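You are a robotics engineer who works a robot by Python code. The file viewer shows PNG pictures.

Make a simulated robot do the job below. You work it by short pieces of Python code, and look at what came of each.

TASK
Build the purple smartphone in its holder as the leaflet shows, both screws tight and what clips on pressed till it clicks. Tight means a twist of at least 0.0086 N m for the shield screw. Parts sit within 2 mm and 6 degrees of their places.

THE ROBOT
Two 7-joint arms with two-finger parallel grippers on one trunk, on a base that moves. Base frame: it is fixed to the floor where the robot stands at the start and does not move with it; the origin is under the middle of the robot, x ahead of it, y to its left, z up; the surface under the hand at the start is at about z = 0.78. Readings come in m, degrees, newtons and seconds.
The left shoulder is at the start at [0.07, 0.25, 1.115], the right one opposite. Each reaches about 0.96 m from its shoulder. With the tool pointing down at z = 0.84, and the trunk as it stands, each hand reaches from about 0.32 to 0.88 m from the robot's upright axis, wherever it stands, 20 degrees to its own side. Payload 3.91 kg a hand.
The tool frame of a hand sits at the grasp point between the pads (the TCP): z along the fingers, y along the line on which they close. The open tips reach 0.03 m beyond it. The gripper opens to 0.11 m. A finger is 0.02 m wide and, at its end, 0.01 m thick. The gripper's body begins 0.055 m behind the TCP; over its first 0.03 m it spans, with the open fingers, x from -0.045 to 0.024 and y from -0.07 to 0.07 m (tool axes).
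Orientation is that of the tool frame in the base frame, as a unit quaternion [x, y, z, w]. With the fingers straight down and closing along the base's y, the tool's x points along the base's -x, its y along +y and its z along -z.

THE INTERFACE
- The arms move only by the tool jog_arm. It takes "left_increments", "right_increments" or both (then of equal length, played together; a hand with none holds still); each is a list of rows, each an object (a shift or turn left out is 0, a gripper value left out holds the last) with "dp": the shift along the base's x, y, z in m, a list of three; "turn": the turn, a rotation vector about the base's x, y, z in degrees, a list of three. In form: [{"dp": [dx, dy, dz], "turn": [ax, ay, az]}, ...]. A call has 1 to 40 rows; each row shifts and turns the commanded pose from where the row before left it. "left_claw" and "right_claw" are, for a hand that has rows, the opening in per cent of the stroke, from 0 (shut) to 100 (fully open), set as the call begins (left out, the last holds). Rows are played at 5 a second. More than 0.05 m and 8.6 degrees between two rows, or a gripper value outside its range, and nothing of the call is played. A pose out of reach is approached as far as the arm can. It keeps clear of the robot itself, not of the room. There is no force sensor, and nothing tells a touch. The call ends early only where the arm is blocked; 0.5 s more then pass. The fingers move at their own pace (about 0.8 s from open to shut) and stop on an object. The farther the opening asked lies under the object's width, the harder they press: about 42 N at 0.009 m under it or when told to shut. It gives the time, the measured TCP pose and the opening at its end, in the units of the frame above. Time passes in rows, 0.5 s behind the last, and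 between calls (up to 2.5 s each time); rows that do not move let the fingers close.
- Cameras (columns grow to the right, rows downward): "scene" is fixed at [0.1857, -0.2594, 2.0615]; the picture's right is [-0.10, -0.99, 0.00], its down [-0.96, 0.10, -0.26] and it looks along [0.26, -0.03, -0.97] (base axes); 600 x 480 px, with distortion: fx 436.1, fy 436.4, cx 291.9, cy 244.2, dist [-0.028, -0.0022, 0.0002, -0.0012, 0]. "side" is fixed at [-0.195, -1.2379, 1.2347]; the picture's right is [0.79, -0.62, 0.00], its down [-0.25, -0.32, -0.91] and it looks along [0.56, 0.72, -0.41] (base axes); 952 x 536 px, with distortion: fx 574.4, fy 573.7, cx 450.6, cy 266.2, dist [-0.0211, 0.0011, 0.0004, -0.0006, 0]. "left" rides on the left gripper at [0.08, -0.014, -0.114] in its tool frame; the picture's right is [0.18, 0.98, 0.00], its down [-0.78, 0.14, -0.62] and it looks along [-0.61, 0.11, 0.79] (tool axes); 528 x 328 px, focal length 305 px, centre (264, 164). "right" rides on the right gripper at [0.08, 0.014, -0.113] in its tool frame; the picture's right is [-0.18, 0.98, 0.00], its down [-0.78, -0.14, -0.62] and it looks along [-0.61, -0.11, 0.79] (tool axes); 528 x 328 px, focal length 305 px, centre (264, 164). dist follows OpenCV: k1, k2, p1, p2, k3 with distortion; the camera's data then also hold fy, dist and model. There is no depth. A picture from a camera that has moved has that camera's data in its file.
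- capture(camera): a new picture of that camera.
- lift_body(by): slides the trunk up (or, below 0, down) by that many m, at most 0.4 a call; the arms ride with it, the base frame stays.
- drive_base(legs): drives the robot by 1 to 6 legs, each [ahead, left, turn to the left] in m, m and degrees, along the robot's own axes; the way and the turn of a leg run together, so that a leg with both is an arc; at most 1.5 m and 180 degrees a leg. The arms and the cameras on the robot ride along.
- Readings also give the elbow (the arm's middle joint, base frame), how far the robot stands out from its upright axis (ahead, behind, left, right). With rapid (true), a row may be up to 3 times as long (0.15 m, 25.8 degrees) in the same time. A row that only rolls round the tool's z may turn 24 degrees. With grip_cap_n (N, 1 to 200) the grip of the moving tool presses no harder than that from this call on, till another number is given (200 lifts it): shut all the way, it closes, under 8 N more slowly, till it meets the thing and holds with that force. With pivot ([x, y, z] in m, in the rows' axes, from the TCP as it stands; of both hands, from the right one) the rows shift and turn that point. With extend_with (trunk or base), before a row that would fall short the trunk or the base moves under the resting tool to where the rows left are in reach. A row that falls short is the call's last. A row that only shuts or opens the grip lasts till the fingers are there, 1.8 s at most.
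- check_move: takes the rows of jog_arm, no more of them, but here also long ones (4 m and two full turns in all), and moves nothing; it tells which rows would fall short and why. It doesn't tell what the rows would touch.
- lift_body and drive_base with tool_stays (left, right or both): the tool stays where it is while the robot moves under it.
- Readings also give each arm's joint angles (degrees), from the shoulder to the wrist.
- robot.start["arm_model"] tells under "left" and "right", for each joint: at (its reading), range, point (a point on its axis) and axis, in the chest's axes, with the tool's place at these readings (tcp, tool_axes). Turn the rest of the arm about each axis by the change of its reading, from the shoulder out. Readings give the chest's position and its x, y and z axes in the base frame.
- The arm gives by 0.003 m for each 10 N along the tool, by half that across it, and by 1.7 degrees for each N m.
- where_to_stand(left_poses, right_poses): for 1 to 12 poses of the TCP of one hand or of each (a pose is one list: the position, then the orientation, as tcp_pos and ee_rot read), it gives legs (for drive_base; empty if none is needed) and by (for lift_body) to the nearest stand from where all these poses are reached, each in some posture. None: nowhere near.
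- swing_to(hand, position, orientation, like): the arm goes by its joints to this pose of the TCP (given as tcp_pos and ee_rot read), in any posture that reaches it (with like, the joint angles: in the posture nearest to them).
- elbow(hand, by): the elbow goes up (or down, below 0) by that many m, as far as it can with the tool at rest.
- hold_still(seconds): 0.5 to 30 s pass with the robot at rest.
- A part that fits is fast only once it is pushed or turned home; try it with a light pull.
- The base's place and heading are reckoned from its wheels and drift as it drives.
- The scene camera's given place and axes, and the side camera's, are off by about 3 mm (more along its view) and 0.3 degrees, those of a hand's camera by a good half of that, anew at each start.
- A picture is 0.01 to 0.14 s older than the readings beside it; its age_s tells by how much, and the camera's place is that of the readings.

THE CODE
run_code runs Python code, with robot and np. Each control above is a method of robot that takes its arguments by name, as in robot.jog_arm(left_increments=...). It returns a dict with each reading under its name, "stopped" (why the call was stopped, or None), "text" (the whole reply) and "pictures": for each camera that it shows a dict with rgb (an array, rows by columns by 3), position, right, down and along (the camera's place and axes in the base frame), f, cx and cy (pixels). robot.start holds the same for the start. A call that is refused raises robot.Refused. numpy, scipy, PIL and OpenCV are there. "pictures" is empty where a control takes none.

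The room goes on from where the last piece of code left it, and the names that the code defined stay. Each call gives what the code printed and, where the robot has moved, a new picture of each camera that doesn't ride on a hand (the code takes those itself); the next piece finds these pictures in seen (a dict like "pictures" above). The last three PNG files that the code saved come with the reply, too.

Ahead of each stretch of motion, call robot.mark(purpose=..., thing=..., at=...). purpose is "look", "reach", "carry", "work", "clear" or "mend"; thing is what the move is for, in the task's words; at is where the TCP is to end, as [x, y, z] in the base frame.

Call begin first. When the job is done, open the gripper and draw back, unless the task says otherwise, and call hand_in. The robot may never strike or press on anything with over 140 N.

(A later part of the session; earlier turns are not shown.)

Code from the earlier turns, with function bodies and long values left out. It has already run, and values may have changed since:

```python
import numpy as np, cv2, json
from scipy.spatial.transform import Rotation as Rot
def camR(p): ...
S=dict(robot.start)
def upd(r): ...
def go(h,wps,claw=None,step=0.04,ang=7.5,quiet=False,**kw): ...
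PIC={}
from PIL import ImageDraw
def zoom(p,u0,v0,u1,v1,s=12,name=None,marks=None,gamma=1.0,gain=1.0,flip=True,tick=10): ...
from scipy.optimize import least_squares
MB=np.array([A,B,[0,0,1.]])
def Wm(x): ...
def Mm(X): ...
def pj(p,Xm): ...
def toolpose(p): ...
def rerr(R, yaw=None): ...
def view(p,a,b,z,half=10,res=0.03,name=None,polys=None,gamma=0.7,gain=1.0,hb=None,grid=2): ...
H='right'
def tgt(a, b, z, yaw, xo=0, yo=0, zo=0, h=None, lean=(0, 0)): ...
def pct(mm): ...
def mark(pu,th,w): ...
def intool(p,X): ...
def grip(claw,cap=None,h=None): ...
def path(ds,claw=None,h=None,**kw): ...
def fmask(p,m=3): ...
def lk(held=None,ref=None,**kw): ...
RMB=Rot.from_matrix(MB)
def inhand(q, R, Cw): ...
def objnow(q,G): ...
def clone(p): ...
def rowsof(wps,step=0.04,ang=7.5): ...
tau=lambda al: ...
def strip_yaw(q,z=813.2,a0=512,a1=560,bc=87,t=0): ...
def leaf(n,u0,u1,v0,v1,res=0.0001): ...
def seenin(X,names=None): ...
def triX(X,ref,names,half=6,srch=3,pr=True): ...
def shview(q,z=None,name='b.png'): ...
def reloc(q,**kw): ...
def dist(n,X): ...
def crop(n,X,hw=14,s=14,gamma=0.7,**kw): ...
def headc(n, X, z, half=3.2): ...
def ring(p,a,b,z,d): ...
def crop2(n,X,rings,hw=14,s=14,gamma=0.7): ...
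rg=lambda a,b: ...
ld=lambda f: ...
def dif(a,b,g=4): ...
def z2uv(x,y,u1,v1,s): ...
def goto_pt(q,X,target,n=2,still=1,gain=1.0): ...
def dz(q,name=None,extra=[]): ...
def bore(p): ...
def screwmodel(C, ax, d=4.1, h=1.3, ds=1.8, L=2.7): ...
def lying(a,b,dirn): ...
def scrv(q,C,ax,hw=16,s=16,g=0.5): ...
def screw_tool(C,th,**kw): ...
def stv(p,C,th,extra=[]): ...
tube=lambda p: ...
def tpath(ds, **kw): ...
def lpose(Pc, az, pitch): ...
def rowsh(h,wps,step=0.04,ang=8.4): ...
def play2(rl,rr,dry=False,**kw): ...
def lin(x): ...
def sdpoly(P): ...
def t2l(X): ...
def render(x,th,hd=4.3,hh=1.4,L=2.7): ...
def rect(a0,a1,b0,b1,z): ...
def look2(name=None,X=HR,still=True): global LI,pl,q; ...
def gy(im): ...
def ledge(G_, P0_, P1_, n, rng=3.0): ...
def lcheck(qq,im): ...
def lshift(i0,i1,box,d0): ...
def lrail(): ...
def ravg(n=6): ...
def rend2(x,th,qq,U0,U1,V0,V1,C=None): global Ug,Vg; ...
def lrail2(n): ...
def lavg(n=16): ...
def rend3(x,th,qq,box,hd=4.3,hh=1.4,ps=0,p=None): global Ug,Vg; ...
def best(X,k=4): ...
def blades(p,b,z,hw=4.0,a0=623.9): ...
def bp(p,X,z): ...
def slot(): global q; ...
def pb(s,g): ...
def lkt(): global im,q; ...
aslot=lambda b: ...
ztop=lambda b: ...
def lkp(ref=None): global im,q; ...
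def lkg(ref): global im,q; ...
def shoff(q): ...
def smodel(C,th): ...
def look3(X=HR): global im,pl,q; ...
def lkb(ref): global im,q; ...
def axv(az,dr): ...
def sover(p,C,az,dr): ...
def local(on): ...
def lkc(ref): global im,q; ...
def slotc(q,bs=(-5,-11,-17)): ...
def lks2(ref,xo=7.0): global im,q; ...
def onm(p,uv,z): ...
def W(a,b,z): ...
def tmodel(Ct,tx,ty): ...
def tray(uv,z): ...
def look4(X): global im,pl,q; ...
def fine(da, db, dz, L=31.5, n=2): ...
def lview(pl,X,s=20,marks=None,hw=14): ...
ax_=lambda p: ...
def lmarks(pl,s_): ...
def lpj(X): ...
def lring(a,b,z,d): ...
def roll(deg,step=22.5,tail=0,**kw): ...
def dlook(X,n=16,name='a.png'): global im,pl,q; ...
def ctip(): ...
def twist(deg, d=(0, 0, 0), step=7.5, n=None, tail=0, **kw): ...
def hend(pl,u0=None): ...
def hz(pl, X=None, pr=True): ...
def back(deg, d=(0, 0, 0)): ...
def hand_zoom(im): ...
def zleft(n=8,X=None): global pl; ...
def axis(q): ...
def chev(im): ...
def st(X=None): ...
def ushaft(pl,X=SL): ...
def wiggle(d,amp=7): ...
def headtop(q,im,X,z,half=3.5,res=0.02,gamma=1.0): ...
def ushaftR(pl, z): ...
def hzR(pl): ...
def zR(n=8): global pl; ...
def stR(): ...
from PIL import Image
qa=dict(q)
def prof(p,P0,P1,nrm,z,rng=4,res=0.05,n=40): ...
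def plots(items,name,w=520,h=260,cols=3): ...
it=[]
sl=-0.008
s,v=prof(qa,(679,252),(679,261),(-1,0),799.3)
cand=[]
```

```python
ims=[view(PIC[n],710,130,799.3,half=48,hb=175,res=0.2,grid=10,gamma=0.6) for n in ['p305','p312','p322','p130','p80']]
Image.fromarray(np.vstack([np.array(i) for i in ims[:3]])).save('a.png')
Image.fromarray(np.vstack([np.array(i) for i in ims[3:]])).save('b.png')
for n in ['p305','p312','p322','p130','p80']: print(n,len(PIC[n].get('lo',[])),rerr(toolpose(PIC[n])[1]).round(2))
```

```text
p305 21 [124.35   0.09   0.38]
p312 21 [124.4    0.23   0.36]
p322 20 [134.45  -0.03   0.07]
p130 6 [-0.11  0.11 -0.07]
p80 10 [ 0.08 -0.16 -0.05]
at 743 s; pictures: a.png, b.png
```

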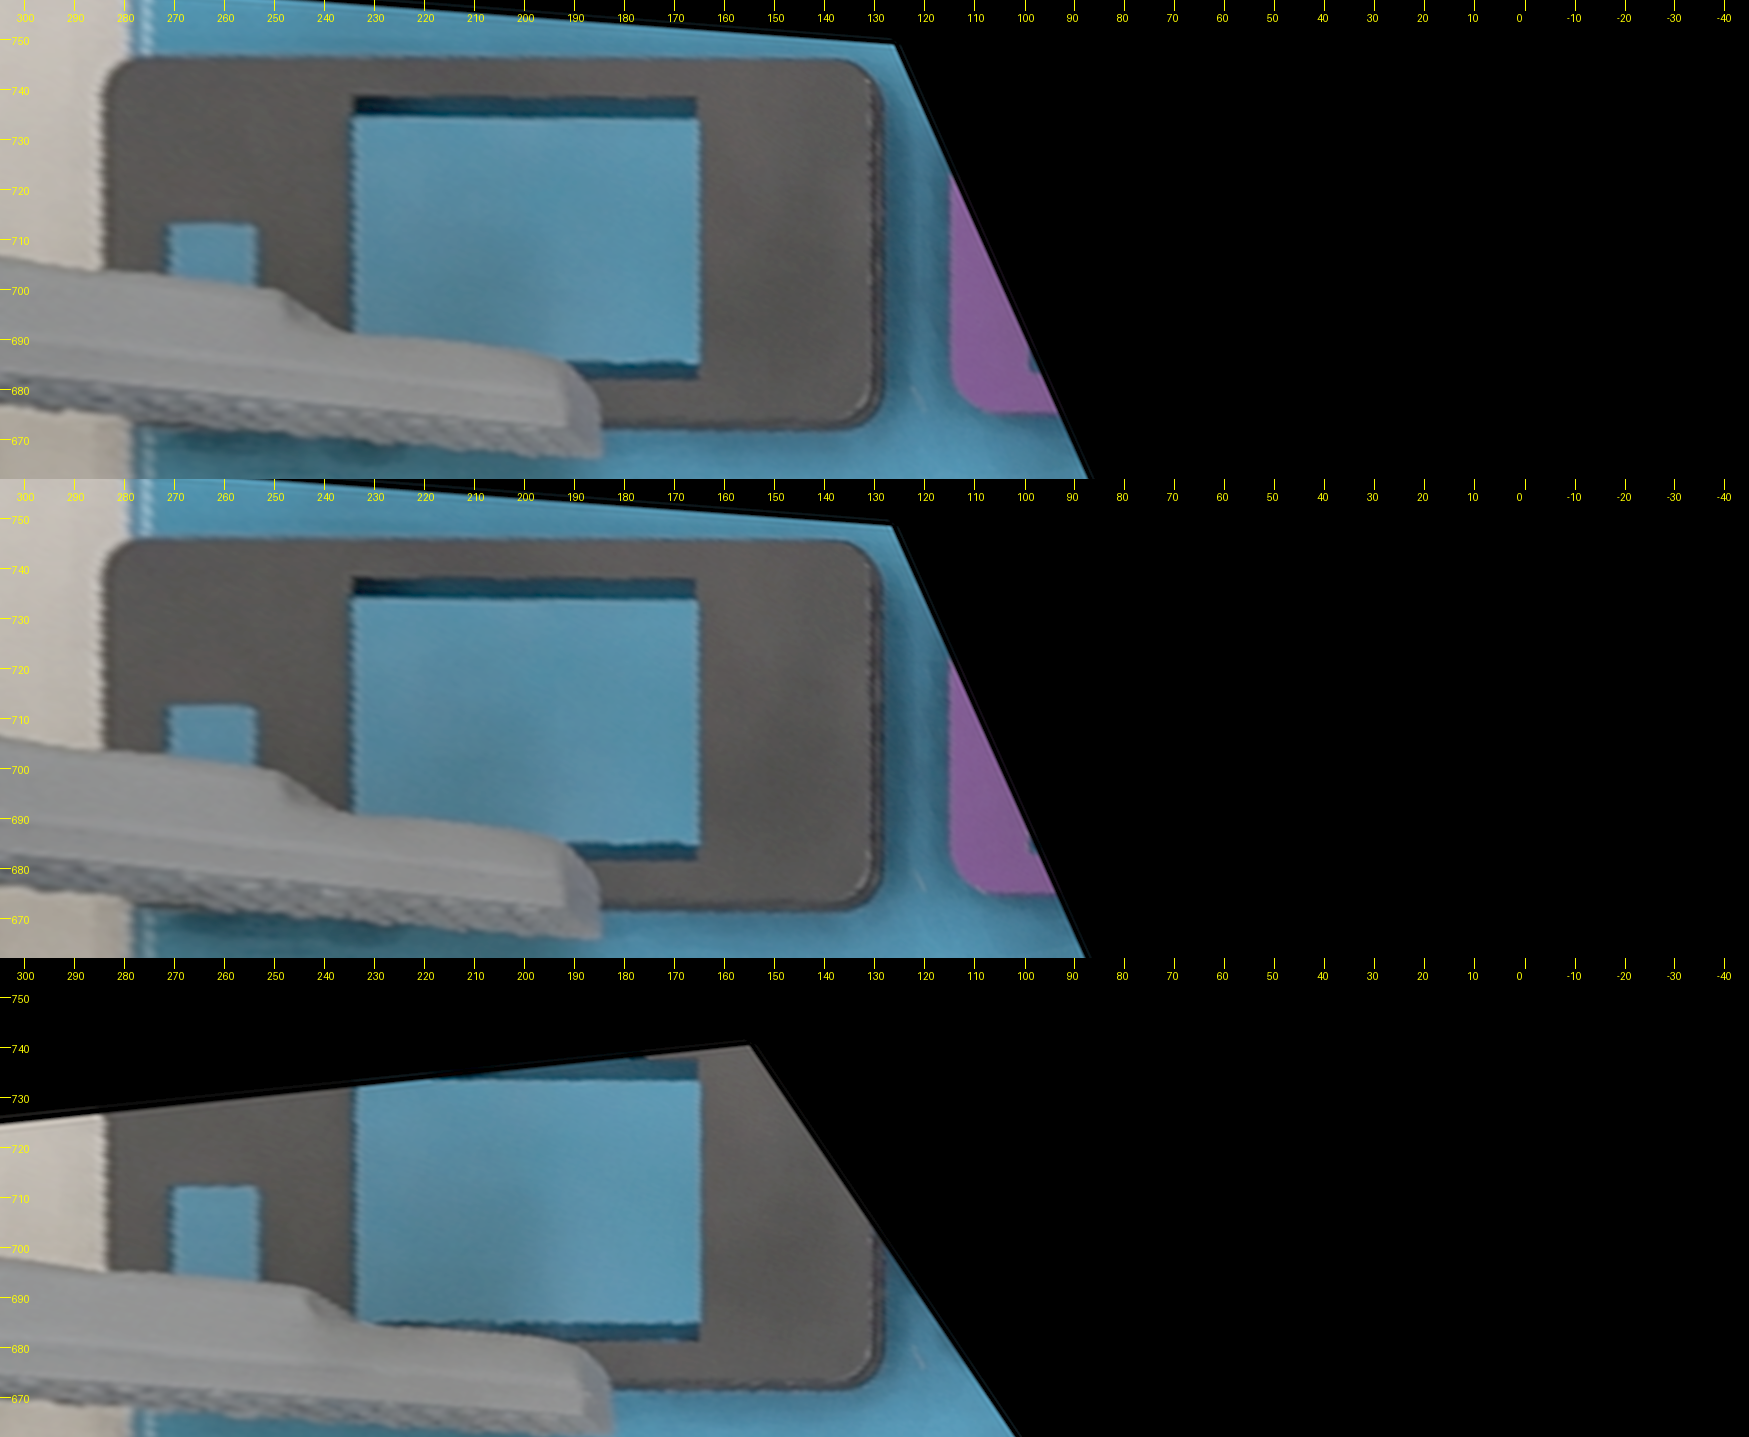

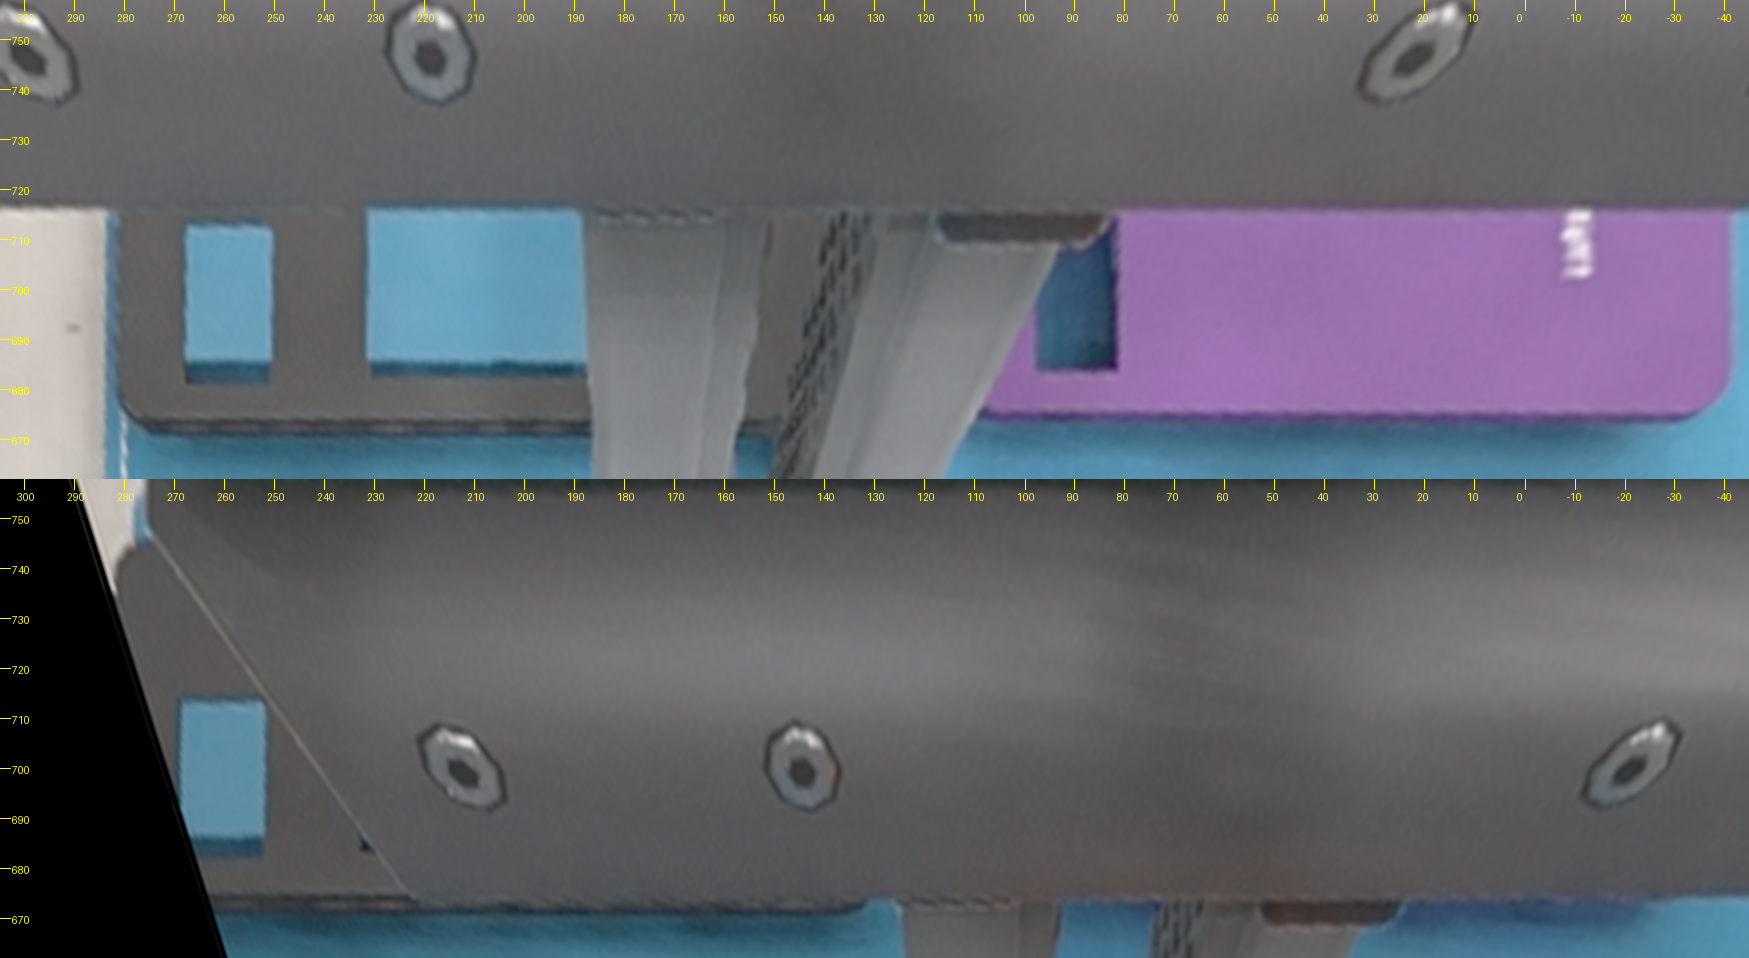

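```python
w=tgt(709.9,204,807.5,-89.5)
mark('reach','midframe',tgt(709.9,204,798.5,-89.5))
go(H,[w+(0.012,)],claw=pct(81.5),grip_cap_n=30)
upd(robot.hold_still(seconds=0.5))
q=lk(); q['rgb']=ravg(12); qM1=q
pl=lavg(20)
zoom(pl,430,40,528,120,s=12,name='a.png',gamma=0.6)
zoom(q,60,0,460,230,s=4,name='b.png',gamma=0.6,flip=False,tick=20)
print(S['right_finger_gap'])
```

```text
right t 744.9 pos [0.7369 0.029  0.8357] err mm [-1.2 -0.8  3.1] rot err [-0.05  0.25 -0.51] gap 0.0808 stopped None
  p366 tip [709.9 204.  807.5] yaw,lean [-89.5  -0.   -0. ] slack [ 0.  0. -0.] lm 0 edges 0 res None
0.0808
at 745 s; pictures: scene, side, a.png, b.png
```

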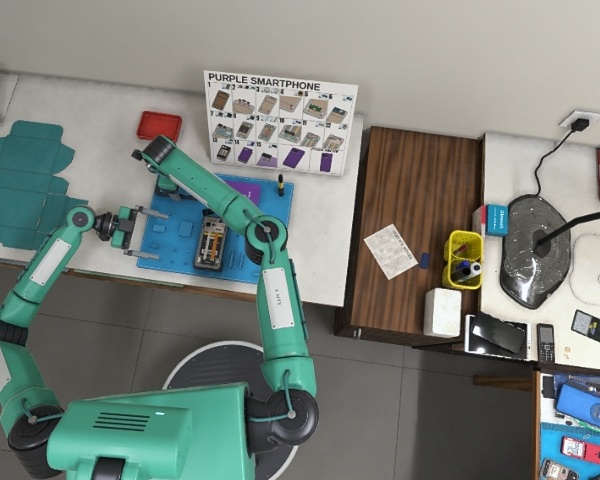

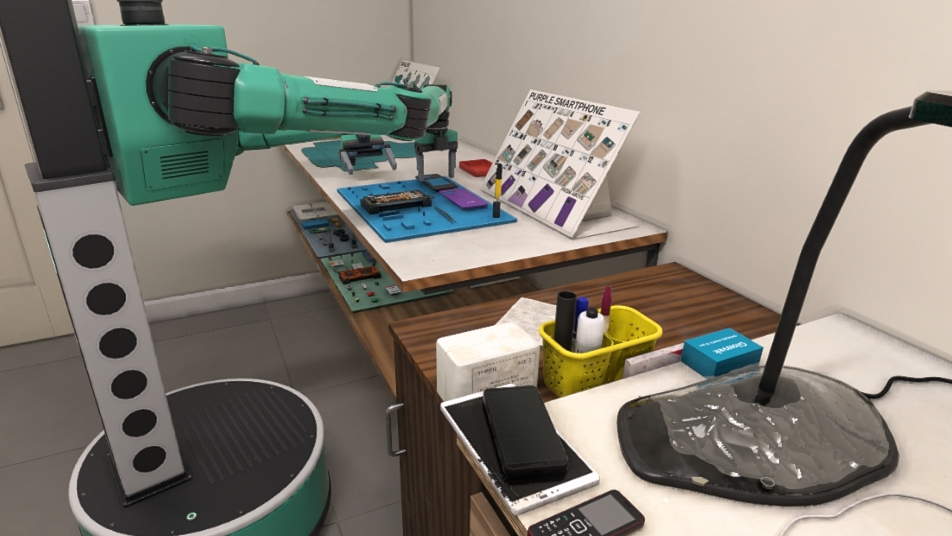

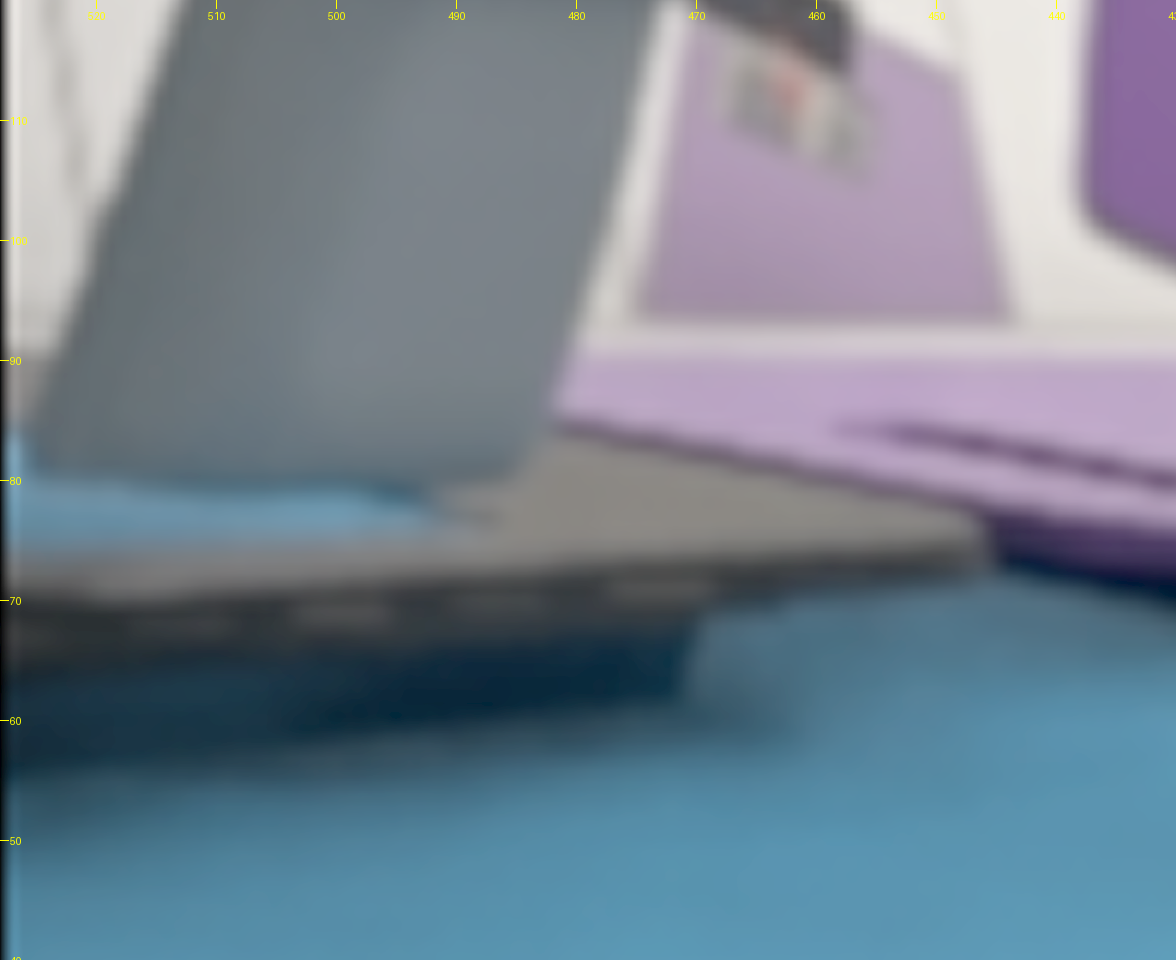

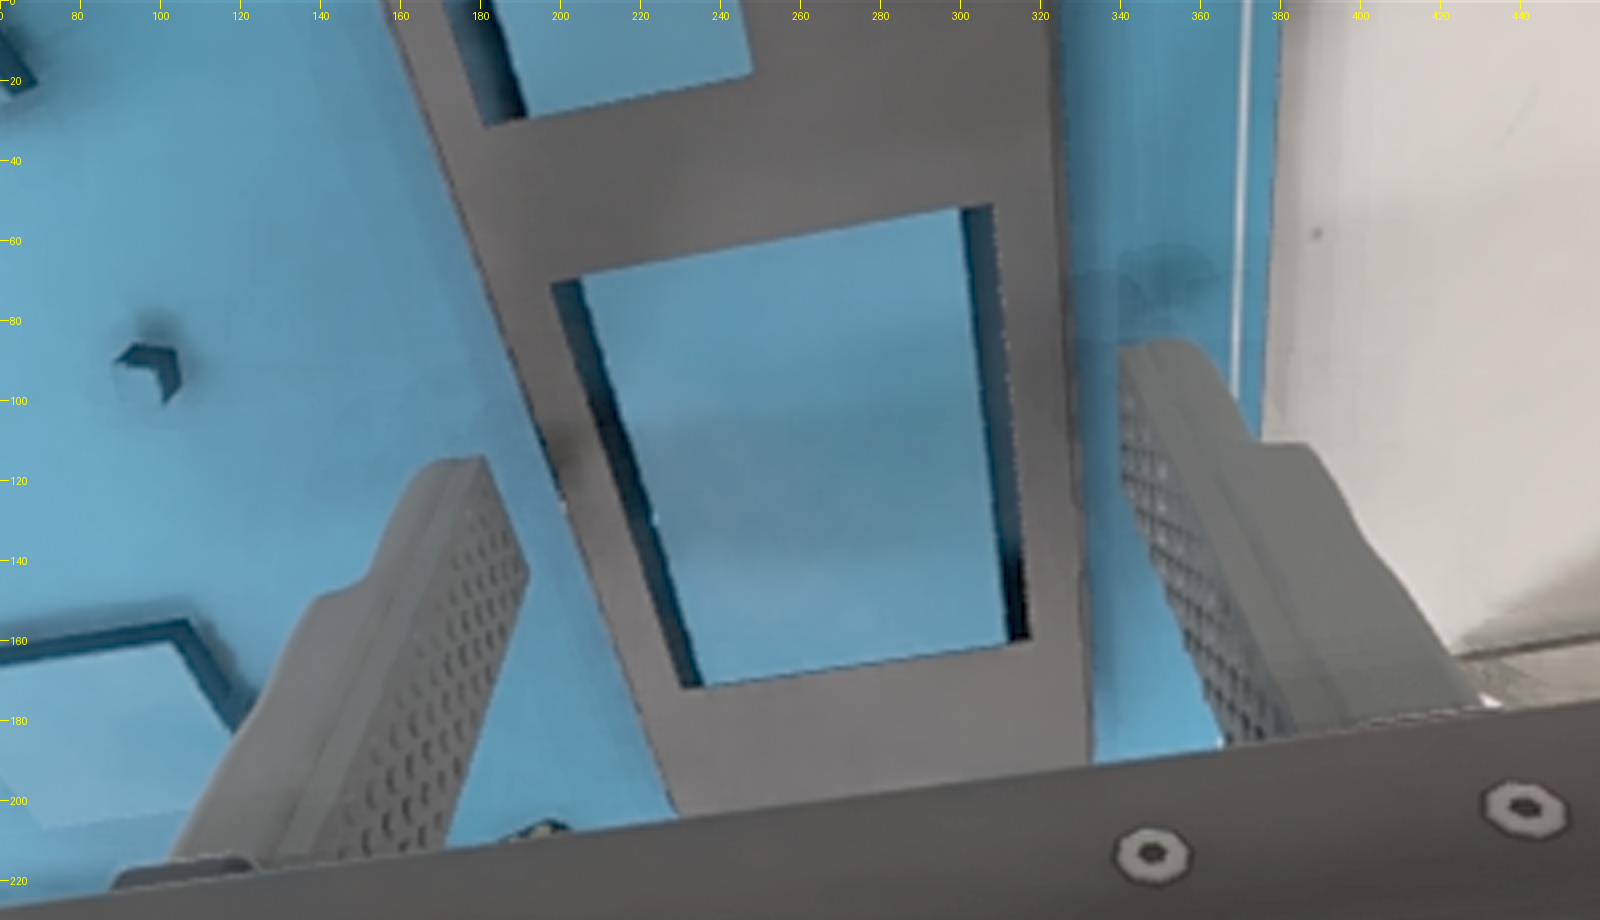

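```python
def edgepts(p,E,R,C,rng=1.5,seg=6.0,Mk=None,minc=4):
    Mk=fmask(p,2) if Mk is None else Mk; out=[]; img=p['rgb'].astype('f4'); s=np.arange(-rng-0.4,rng+0.41,0.05)
    for nm,P0,P1,n in E:
        P0=np.array(P0,float);P1=np.array(P1,float);n=np.array(n,float); L=np.linalg.norm(P1-P0); k=max(1,int(L//seg))
        for i in range(k):
            t=(i+np.linspace(0.05,0.95,10))/k; X=P0+t[:,None]*(P1-P0); Xs=X[:,None]+s[None,:,None]*n
            uv=pj(p,C+R.apply(Xs.reshape(-1,3))).reshape(10,-1,2).astype('f4')
            if uv[...,0].min()<1 or uv[...,0].max()>526 or uv[...,1].min()<1 or uv[...,1].max()>326: continue
            if Mk[np.round(uv[...,1]).astype(int),np.round(uv[...,0]).astype(int)].any(): continue
            v=cv2.remap(img,uv[...,0],uv[...,1],cv2.INTER_CUBIC).mean(0); g=np.linalg.norm(v[16:]-v[:-16],axis=1); j=g.argmax()
            if j==0 or j==len(g)-1 or g[j]<minc: continue
            w_=np.clip(g-0.8*g[j],0,None); w_[np.abs(np.arange(len(g))-j)>10]=0; d=(w_*s[8:-8]).sum()/w_.sum()
            Xm_=X.mean(0); out.append((nm,Xm_,n,pj(p,C+R.apply(Xm_+d*n)),d))
    return out
def platefit(p,E,R,C,sp=(3,3,3),sr=(0.3,0.3,2),rngs=(2.0,1.0,0.7),pr=True,Mk=None):
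    C=np.array(C,float); x=np.zeros(6); pos=Mm(p['position']); RC=MB@camR(p)
    T=lambda x:(Rot.from_rotvec(x[3:],degrees=True)*R,C+x[:3])
    for rng in rngs:
        ob=edgepts(p,E,*T(x),rng,Mk=Mk); X=np.array([o[1] for o in ob]); N=np.array([o[2] for o in ob]); U=np.array([o[3] for o in ob])
        V=np.c_[(U-[p['cx'],p['cy']])/p['f'],np.ones(len(U))]@RC.T
        def rr(x):
            R_,C_=T(x); o=R_.inv().apply(pos-C_); v=R_.inv().apply(V); Y=o+v*((X[:,2]-o[2])/v[:,2])[:,None]; return ((Y-X)*N).sum(1)
        o=least_squares(lambda x:np.r_[rr(x)/0.1,x[:3]/sp,x[3:]/sr],x,loss='soft_l1'); x=o.x
    R_,C_=T(x); r=rr(x); sd=np.sqrt(np.diag(np.linalg.inv(o.jac.T@o.jac)))
    if pr:
        print(' plate centre',C_.round(2),'rot',R_.as_rotvec(degrees=True).round(2),'sd',sd.round(2),'n',len(ob))
        print('   ',{k:round(float(np.median([ri for ri,oo in zip(r,ob) if oo[0]==k])),2) for k in dict.fromkeys(oo[0] for oo in ob)})
    return R_,C_
def midE(s=0.982):
    E=[('winL',(-40,28.13,0),(24,28.13,0),(0,-1,0)),('winR',(-40,-28.13,0),(24,-28.13,0),(0,1,0)),
       ('winT',(26.55,-22,0),(26.55,22,0),(-1,0,0)),('winB',(-42.35,-22,-0.92),(-42.35,22,-0.92),(1,0,0)),
       ('camB',(45.55,-1,-0.92),(45.55,23,-0.92),(1,0,0)),('camR',(47,-2.55,0),(61,-2.55,0),(0,1,0)),('camL',(47,29.97,0),(61,29.97,0),(0,-1,0))]
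    return [(n,np.array(a)*s,np.array(b)*s,c) for n,a,b,c in E]
EM=midE()
Rz=lambda d:Rot.from_euler('z',d,degrees=True)
Ra,Ca=platefit(qa,EM,Rz(90.5),(709.85,206,802.5))
Rb,Cb=platefit(q,EM,Rz(90.5),(709.85,206,804))
print(intool(q,Cb).round(2),(toolpose(q)[1].inv()*RMB.inv()*Rb).as_rotvec(degrees=True))
# left camera: finger tip edge against the midframe's side
for X in [(660,194,808.3),(660,214,808.3),(669.5,214,808.3),(669.5,194,808.3),(675,200,802.5),(673.3,200,799.5),(673.3,200,801),(675,140,802.5)]: print(X,pj(pl,np.array(X)).round(1))
```

```text
plate centre [709.87 206.08 802.63] rot [ 0.09 -0.29 90.44] sd [0.03 0.07 0.16 0.12 0.2  0.07] n 38
    {'winL': -0.0, 'winR': -0.01, 'winT': 0.01, 'winB': -0.0, 'camB': 0.03, 'camL': 0.05}
 plate centre [710.14 207.13 802.06] rot [ 0.19 -0.23 90.38] sd [0.03 0.06 0.13 0.11 0.18 0.06] n 38
    {'winL': 0.0, 'winR': -0.0, 'winT': 0.01, 'winB': 0.02, 'camB': 0.04, 'camL': 0.06}
[ 3.12  0.27 35.44] [179.9692   0.1949  -0.4213]
(660, 194, 808.3) [497.1  73.9]
(660, 214, 808.3) [528.3  71.9]
(669.5, 214, 808.3) [544.2  75.1]
(669.5, 194, 808.3) [511.6  76.7]
(675, 200, 802.5) [532.8  67.6]
(673.3, 200, 799.5) [532.   61.6]
(673.3, 200, 801) [531.1  64.3]
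(675, 140, 802.5) [459.5  73.2]
at 745 s; pictures: none, as the robot has not moved
```

```python
path([(0.1,1.0,-5.2),(0.1,1.0,-5.2),(0,0,0)],claw=pct(77.5))
upd(robot.hold_still(seconds=0.5))
q=lk(); q['rgb']=ravg(12); qM2=q
pl=lavg(20)
zoom(pl,430,40,528,120,s=12,name='a.png',gamma=0.6)
Rb,Cb=platefit(q,EM,Rz(90.5),(710.1,207.1,802))
print(intool(q,Cb).round(2),(toolpose(q)[1].inv()*RMB.inv()*Rb).as_rotvec(degrees=True),S['right_finger_gap'])
zoom(q,60,0,460,230,s=4,name='b.png',gamma=0.6,flip=False,tick=20)
```

```text
p367 tip [710.1 206.  797.1] yaw,lean [-89.5  -0.   -0. ] slack [ 0.  0. -0.] lm 0 edges 0 res None
 plate centre [710.17 206.75 801.84] rot [ 0.21 -0.35 90.39] sd [0.03 0.06 0.12 0.09 0.17 0.05] n 40
    {'winL': -0.0, 'winR': 0.01, 'winT': 0.02, 'winB': 0.0, 'camB': 0.05, 'camR': -0.02, 'camL': 0.0}
[ 0.75  0.08 25.26] [179.9038   0.1703  -0.5576] 0.0768
at 747 s; pictures: scene, side, a.png, b.png
```

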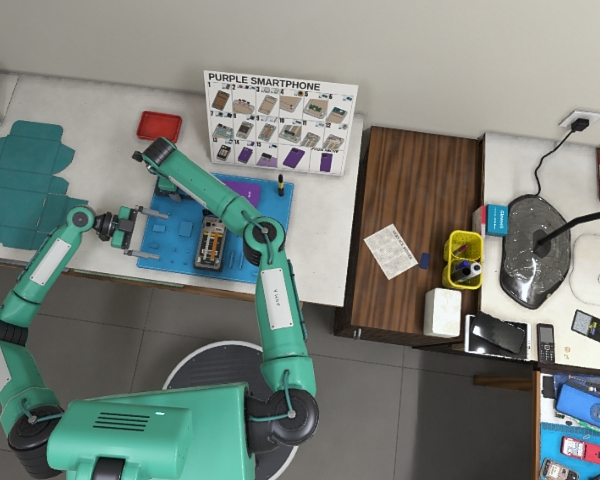

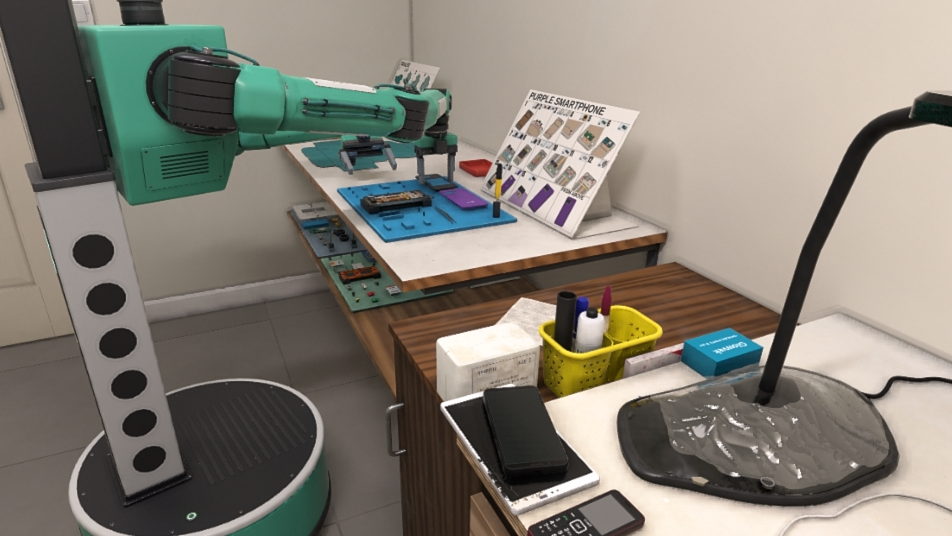

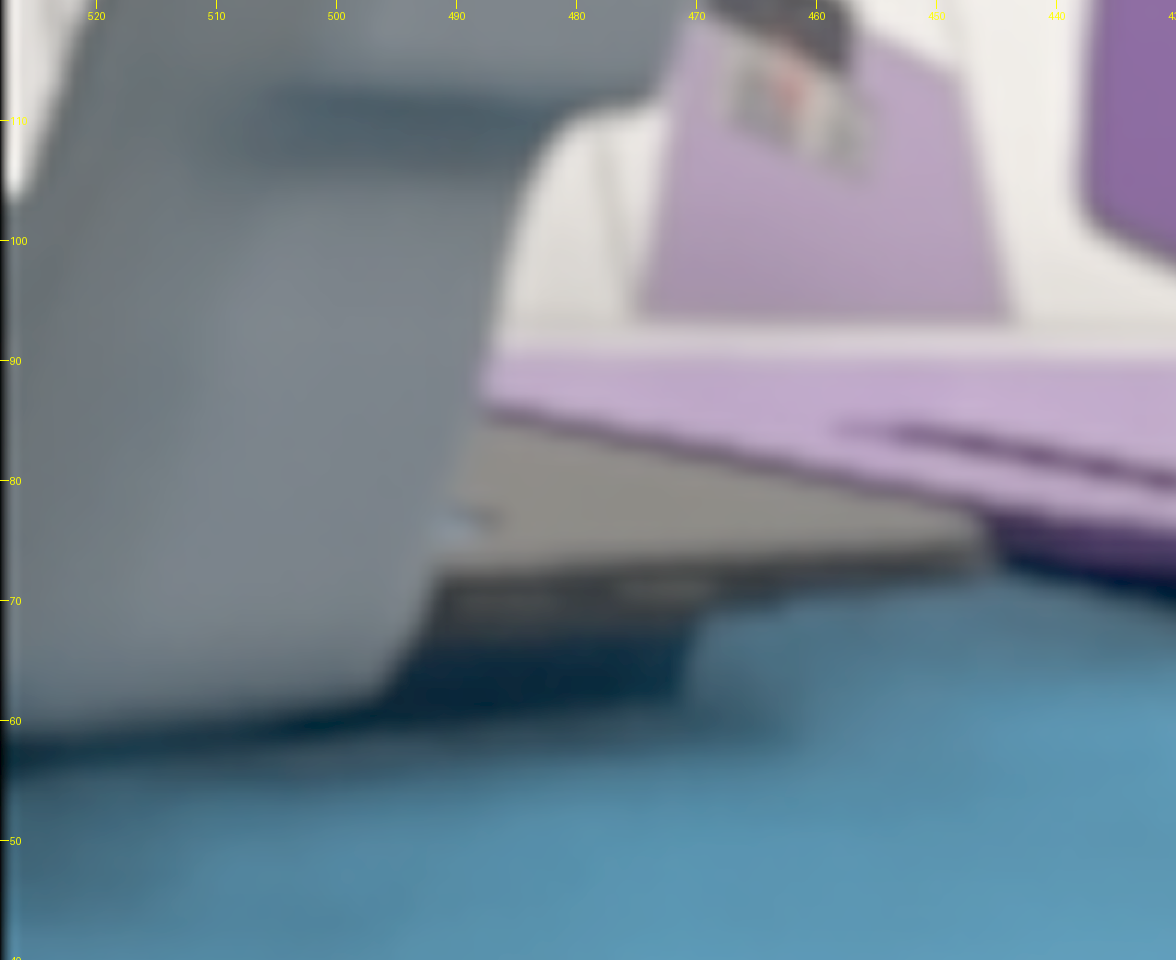

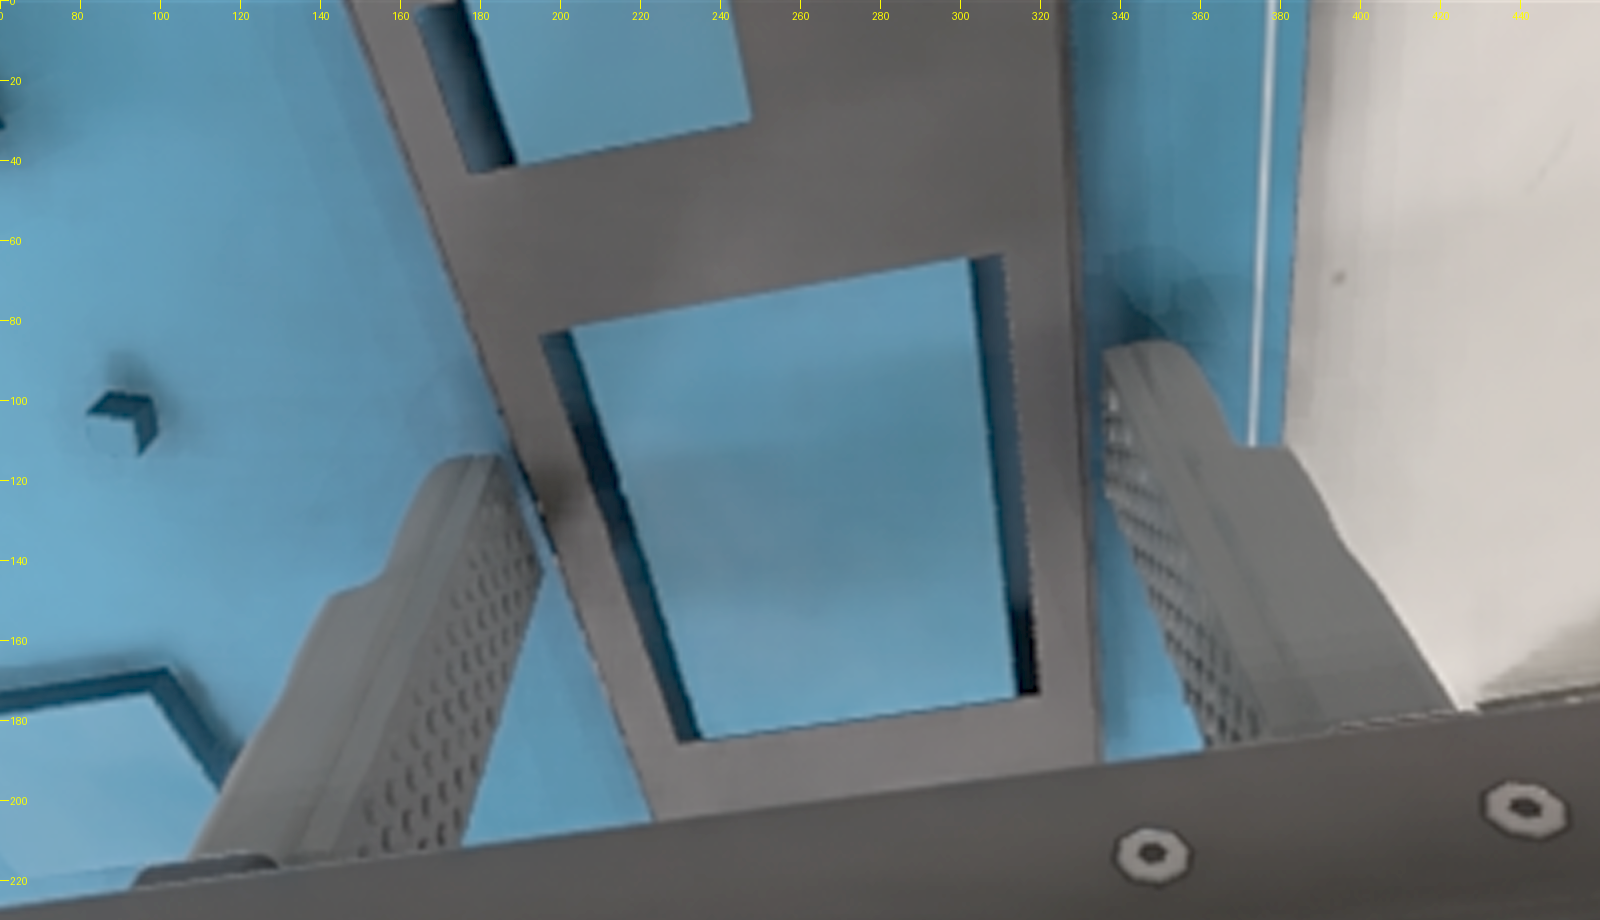

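```python
grip(pct(71.0),8)
upd(robot.hold_still(seconds=0.5))
q=lk(); q['rgb']=ravg(12); qM3=q
Rb,Cb=platefit(q,EM,Rz(90.5),(710.1,206.8,802))
print(intool(q,Cb).round(2),(toolpose(q)[1].inv()*RMB.inv()*Rb).as_rotvec(degrees=True),S['right_finger_gap'])
zoom(q,120,40,400,200,s=6,name='b.png',gamma=0.6,flip=False,tick=20)
```

```text
gap 0.0733 t 748.0
  p368 tip [710.1 206.  797.1] yaw,lean [-89.5  -0.   -0. ] slack [ 0.  0. -0.] lm 0 edges 0 res None
 plate centre [710.14 206.86 802.31] rot [-0.01 -0.68 90.39] sd [0.03 0.06 0.12 0.09 0.18 0.05] n 40
    {'winL': 0.01, 'winR': 0.01, 'winT': 0.03, 'winB': 0.02, 'camB': 0.06, 'camR': -0.01, 'camL': 0.02}
[ 0.86  0.05 24.79] [179.5565   0.1645  -0.6665] 0.0733
at 749 s; pictures: scene, side, b.png
```

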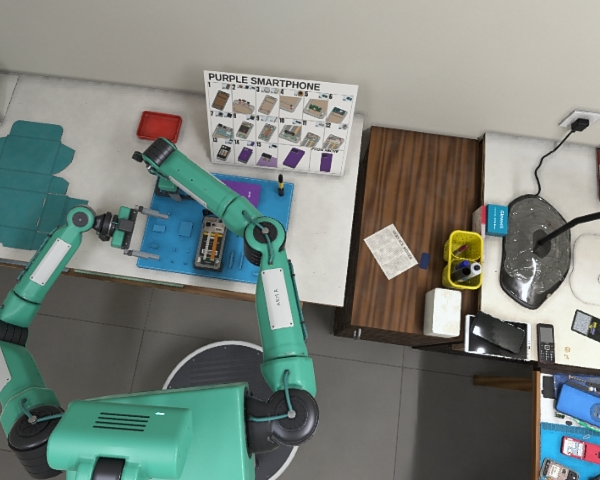

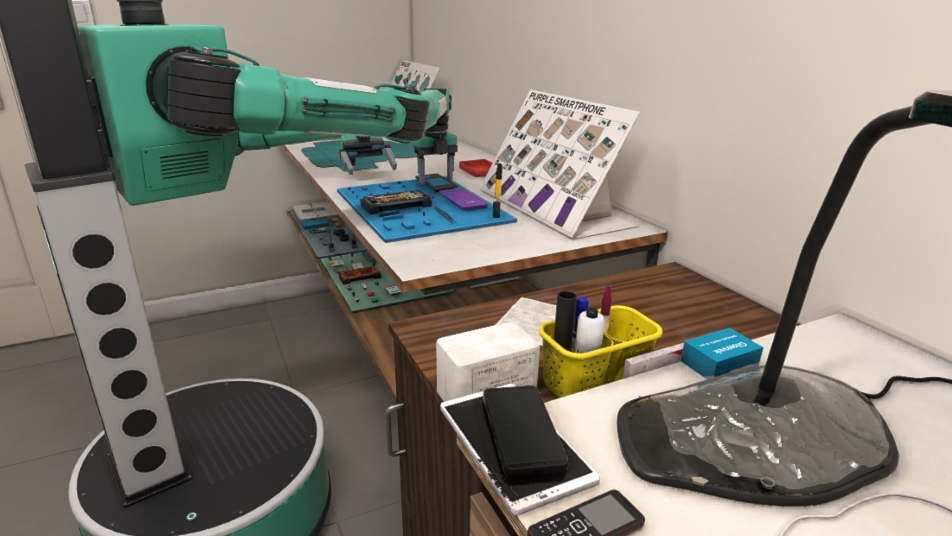

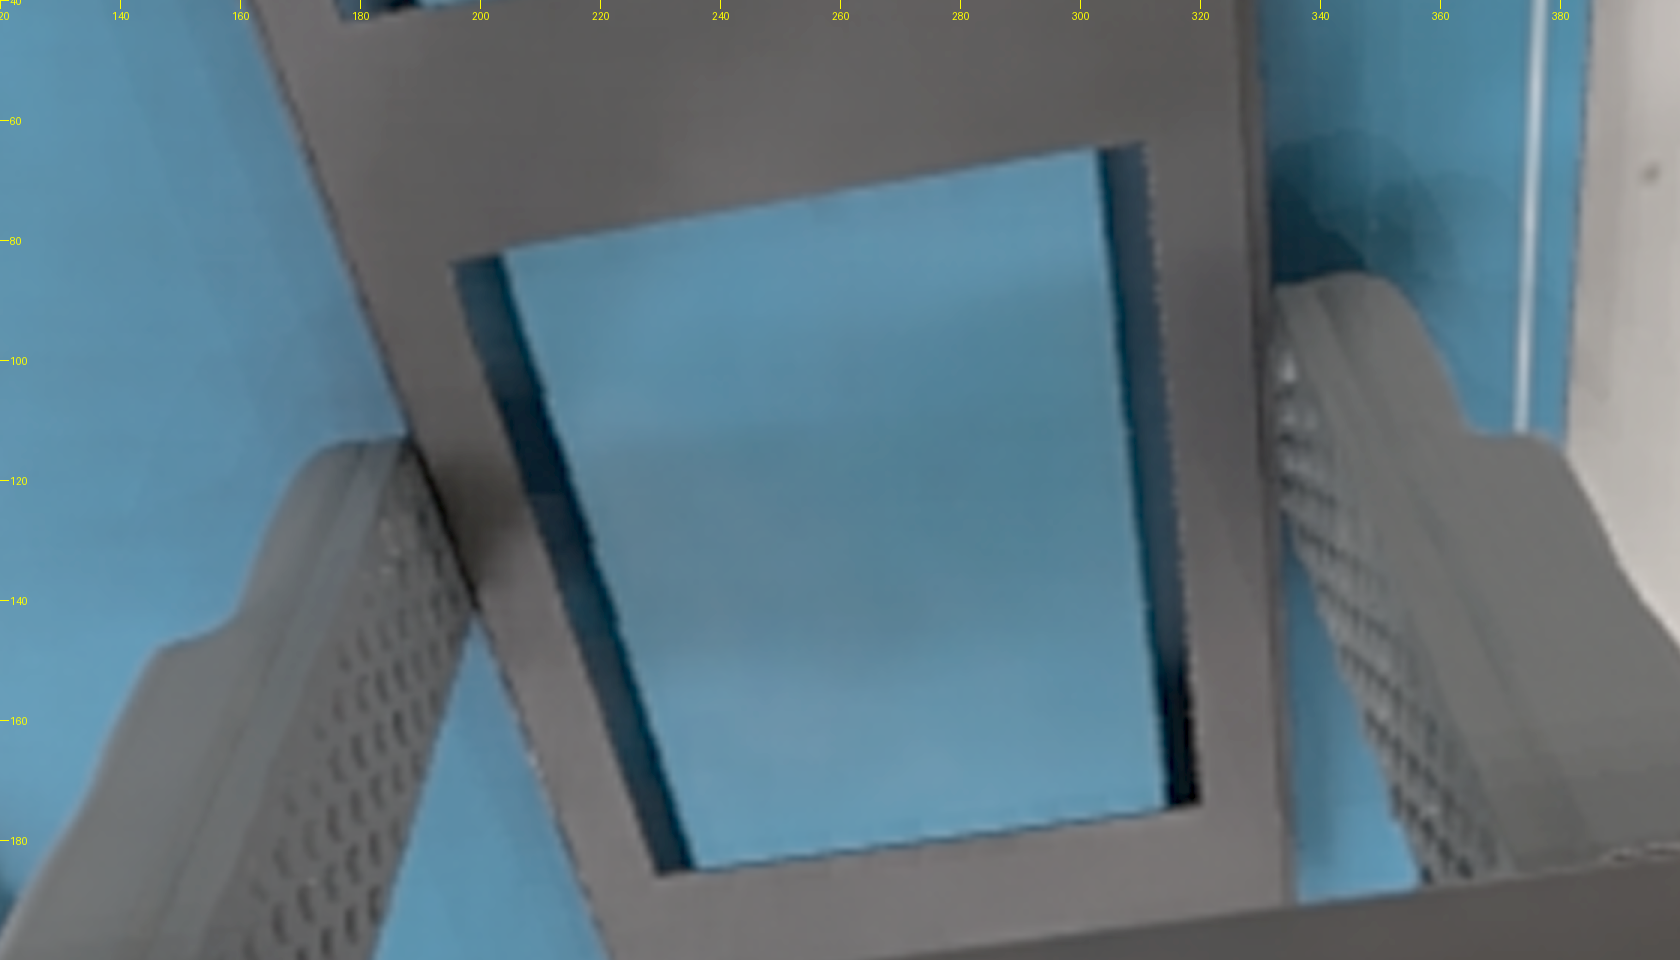

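```python
mark('carry','midframe',tgt(544.2,75.9,811,-180))
path([(0,0,2),(0,0,4),(0,0,7),(0,0,9)])
upd(robot.hold_still(seconds=0.5))
q=lk(); q['rgb']=ravg(12); qM4=q
G=inhand(qM3,Rb,Cb); Rn,Cn=objnow(q,G)
Rb,Cb=platefit(q,EM,Rn,Cn)
print(intool(q,Cb).round(2),(toolpose(q)[1].inv()*RMB.inv()*Rb).as_rotvec(degrees=True),S['right_finger_gap'])
pl=lavg(20)
zoom(pl,420,50,528,130,s=12,name='a.png',gamma=0.6)
zoom(q,60,0,460,230,s=4,name='b.png',gamma=0.6,flip=False,tick=20)
```

```text
p369 tip [710.04 205.84 819.4 ] yaw,lean [-89.54  -0.04  -0.08] slack [-0.06 -0.16  0.3 ] lm 0 edges 6 res 0.3
 plate centre [710.16 206.59 824.6 ] rot [-0.75 -0.32 90.47] sd [0.05 0.1  0.2  0.15 0.23 0.1 ] n 40
    {'winL': 0.03, 'winR': 0.07, 'winT': 0.01, 'winB': -0.01, 'camB': 0.09, 'camR': 0.18, 'camL': 0.23}
[ 0.74  0.13 24.8 ] [179.2798  -0.0281   0.3094] 0.0733
at 750 s; pictures: scene, side, a.png, b.png
```

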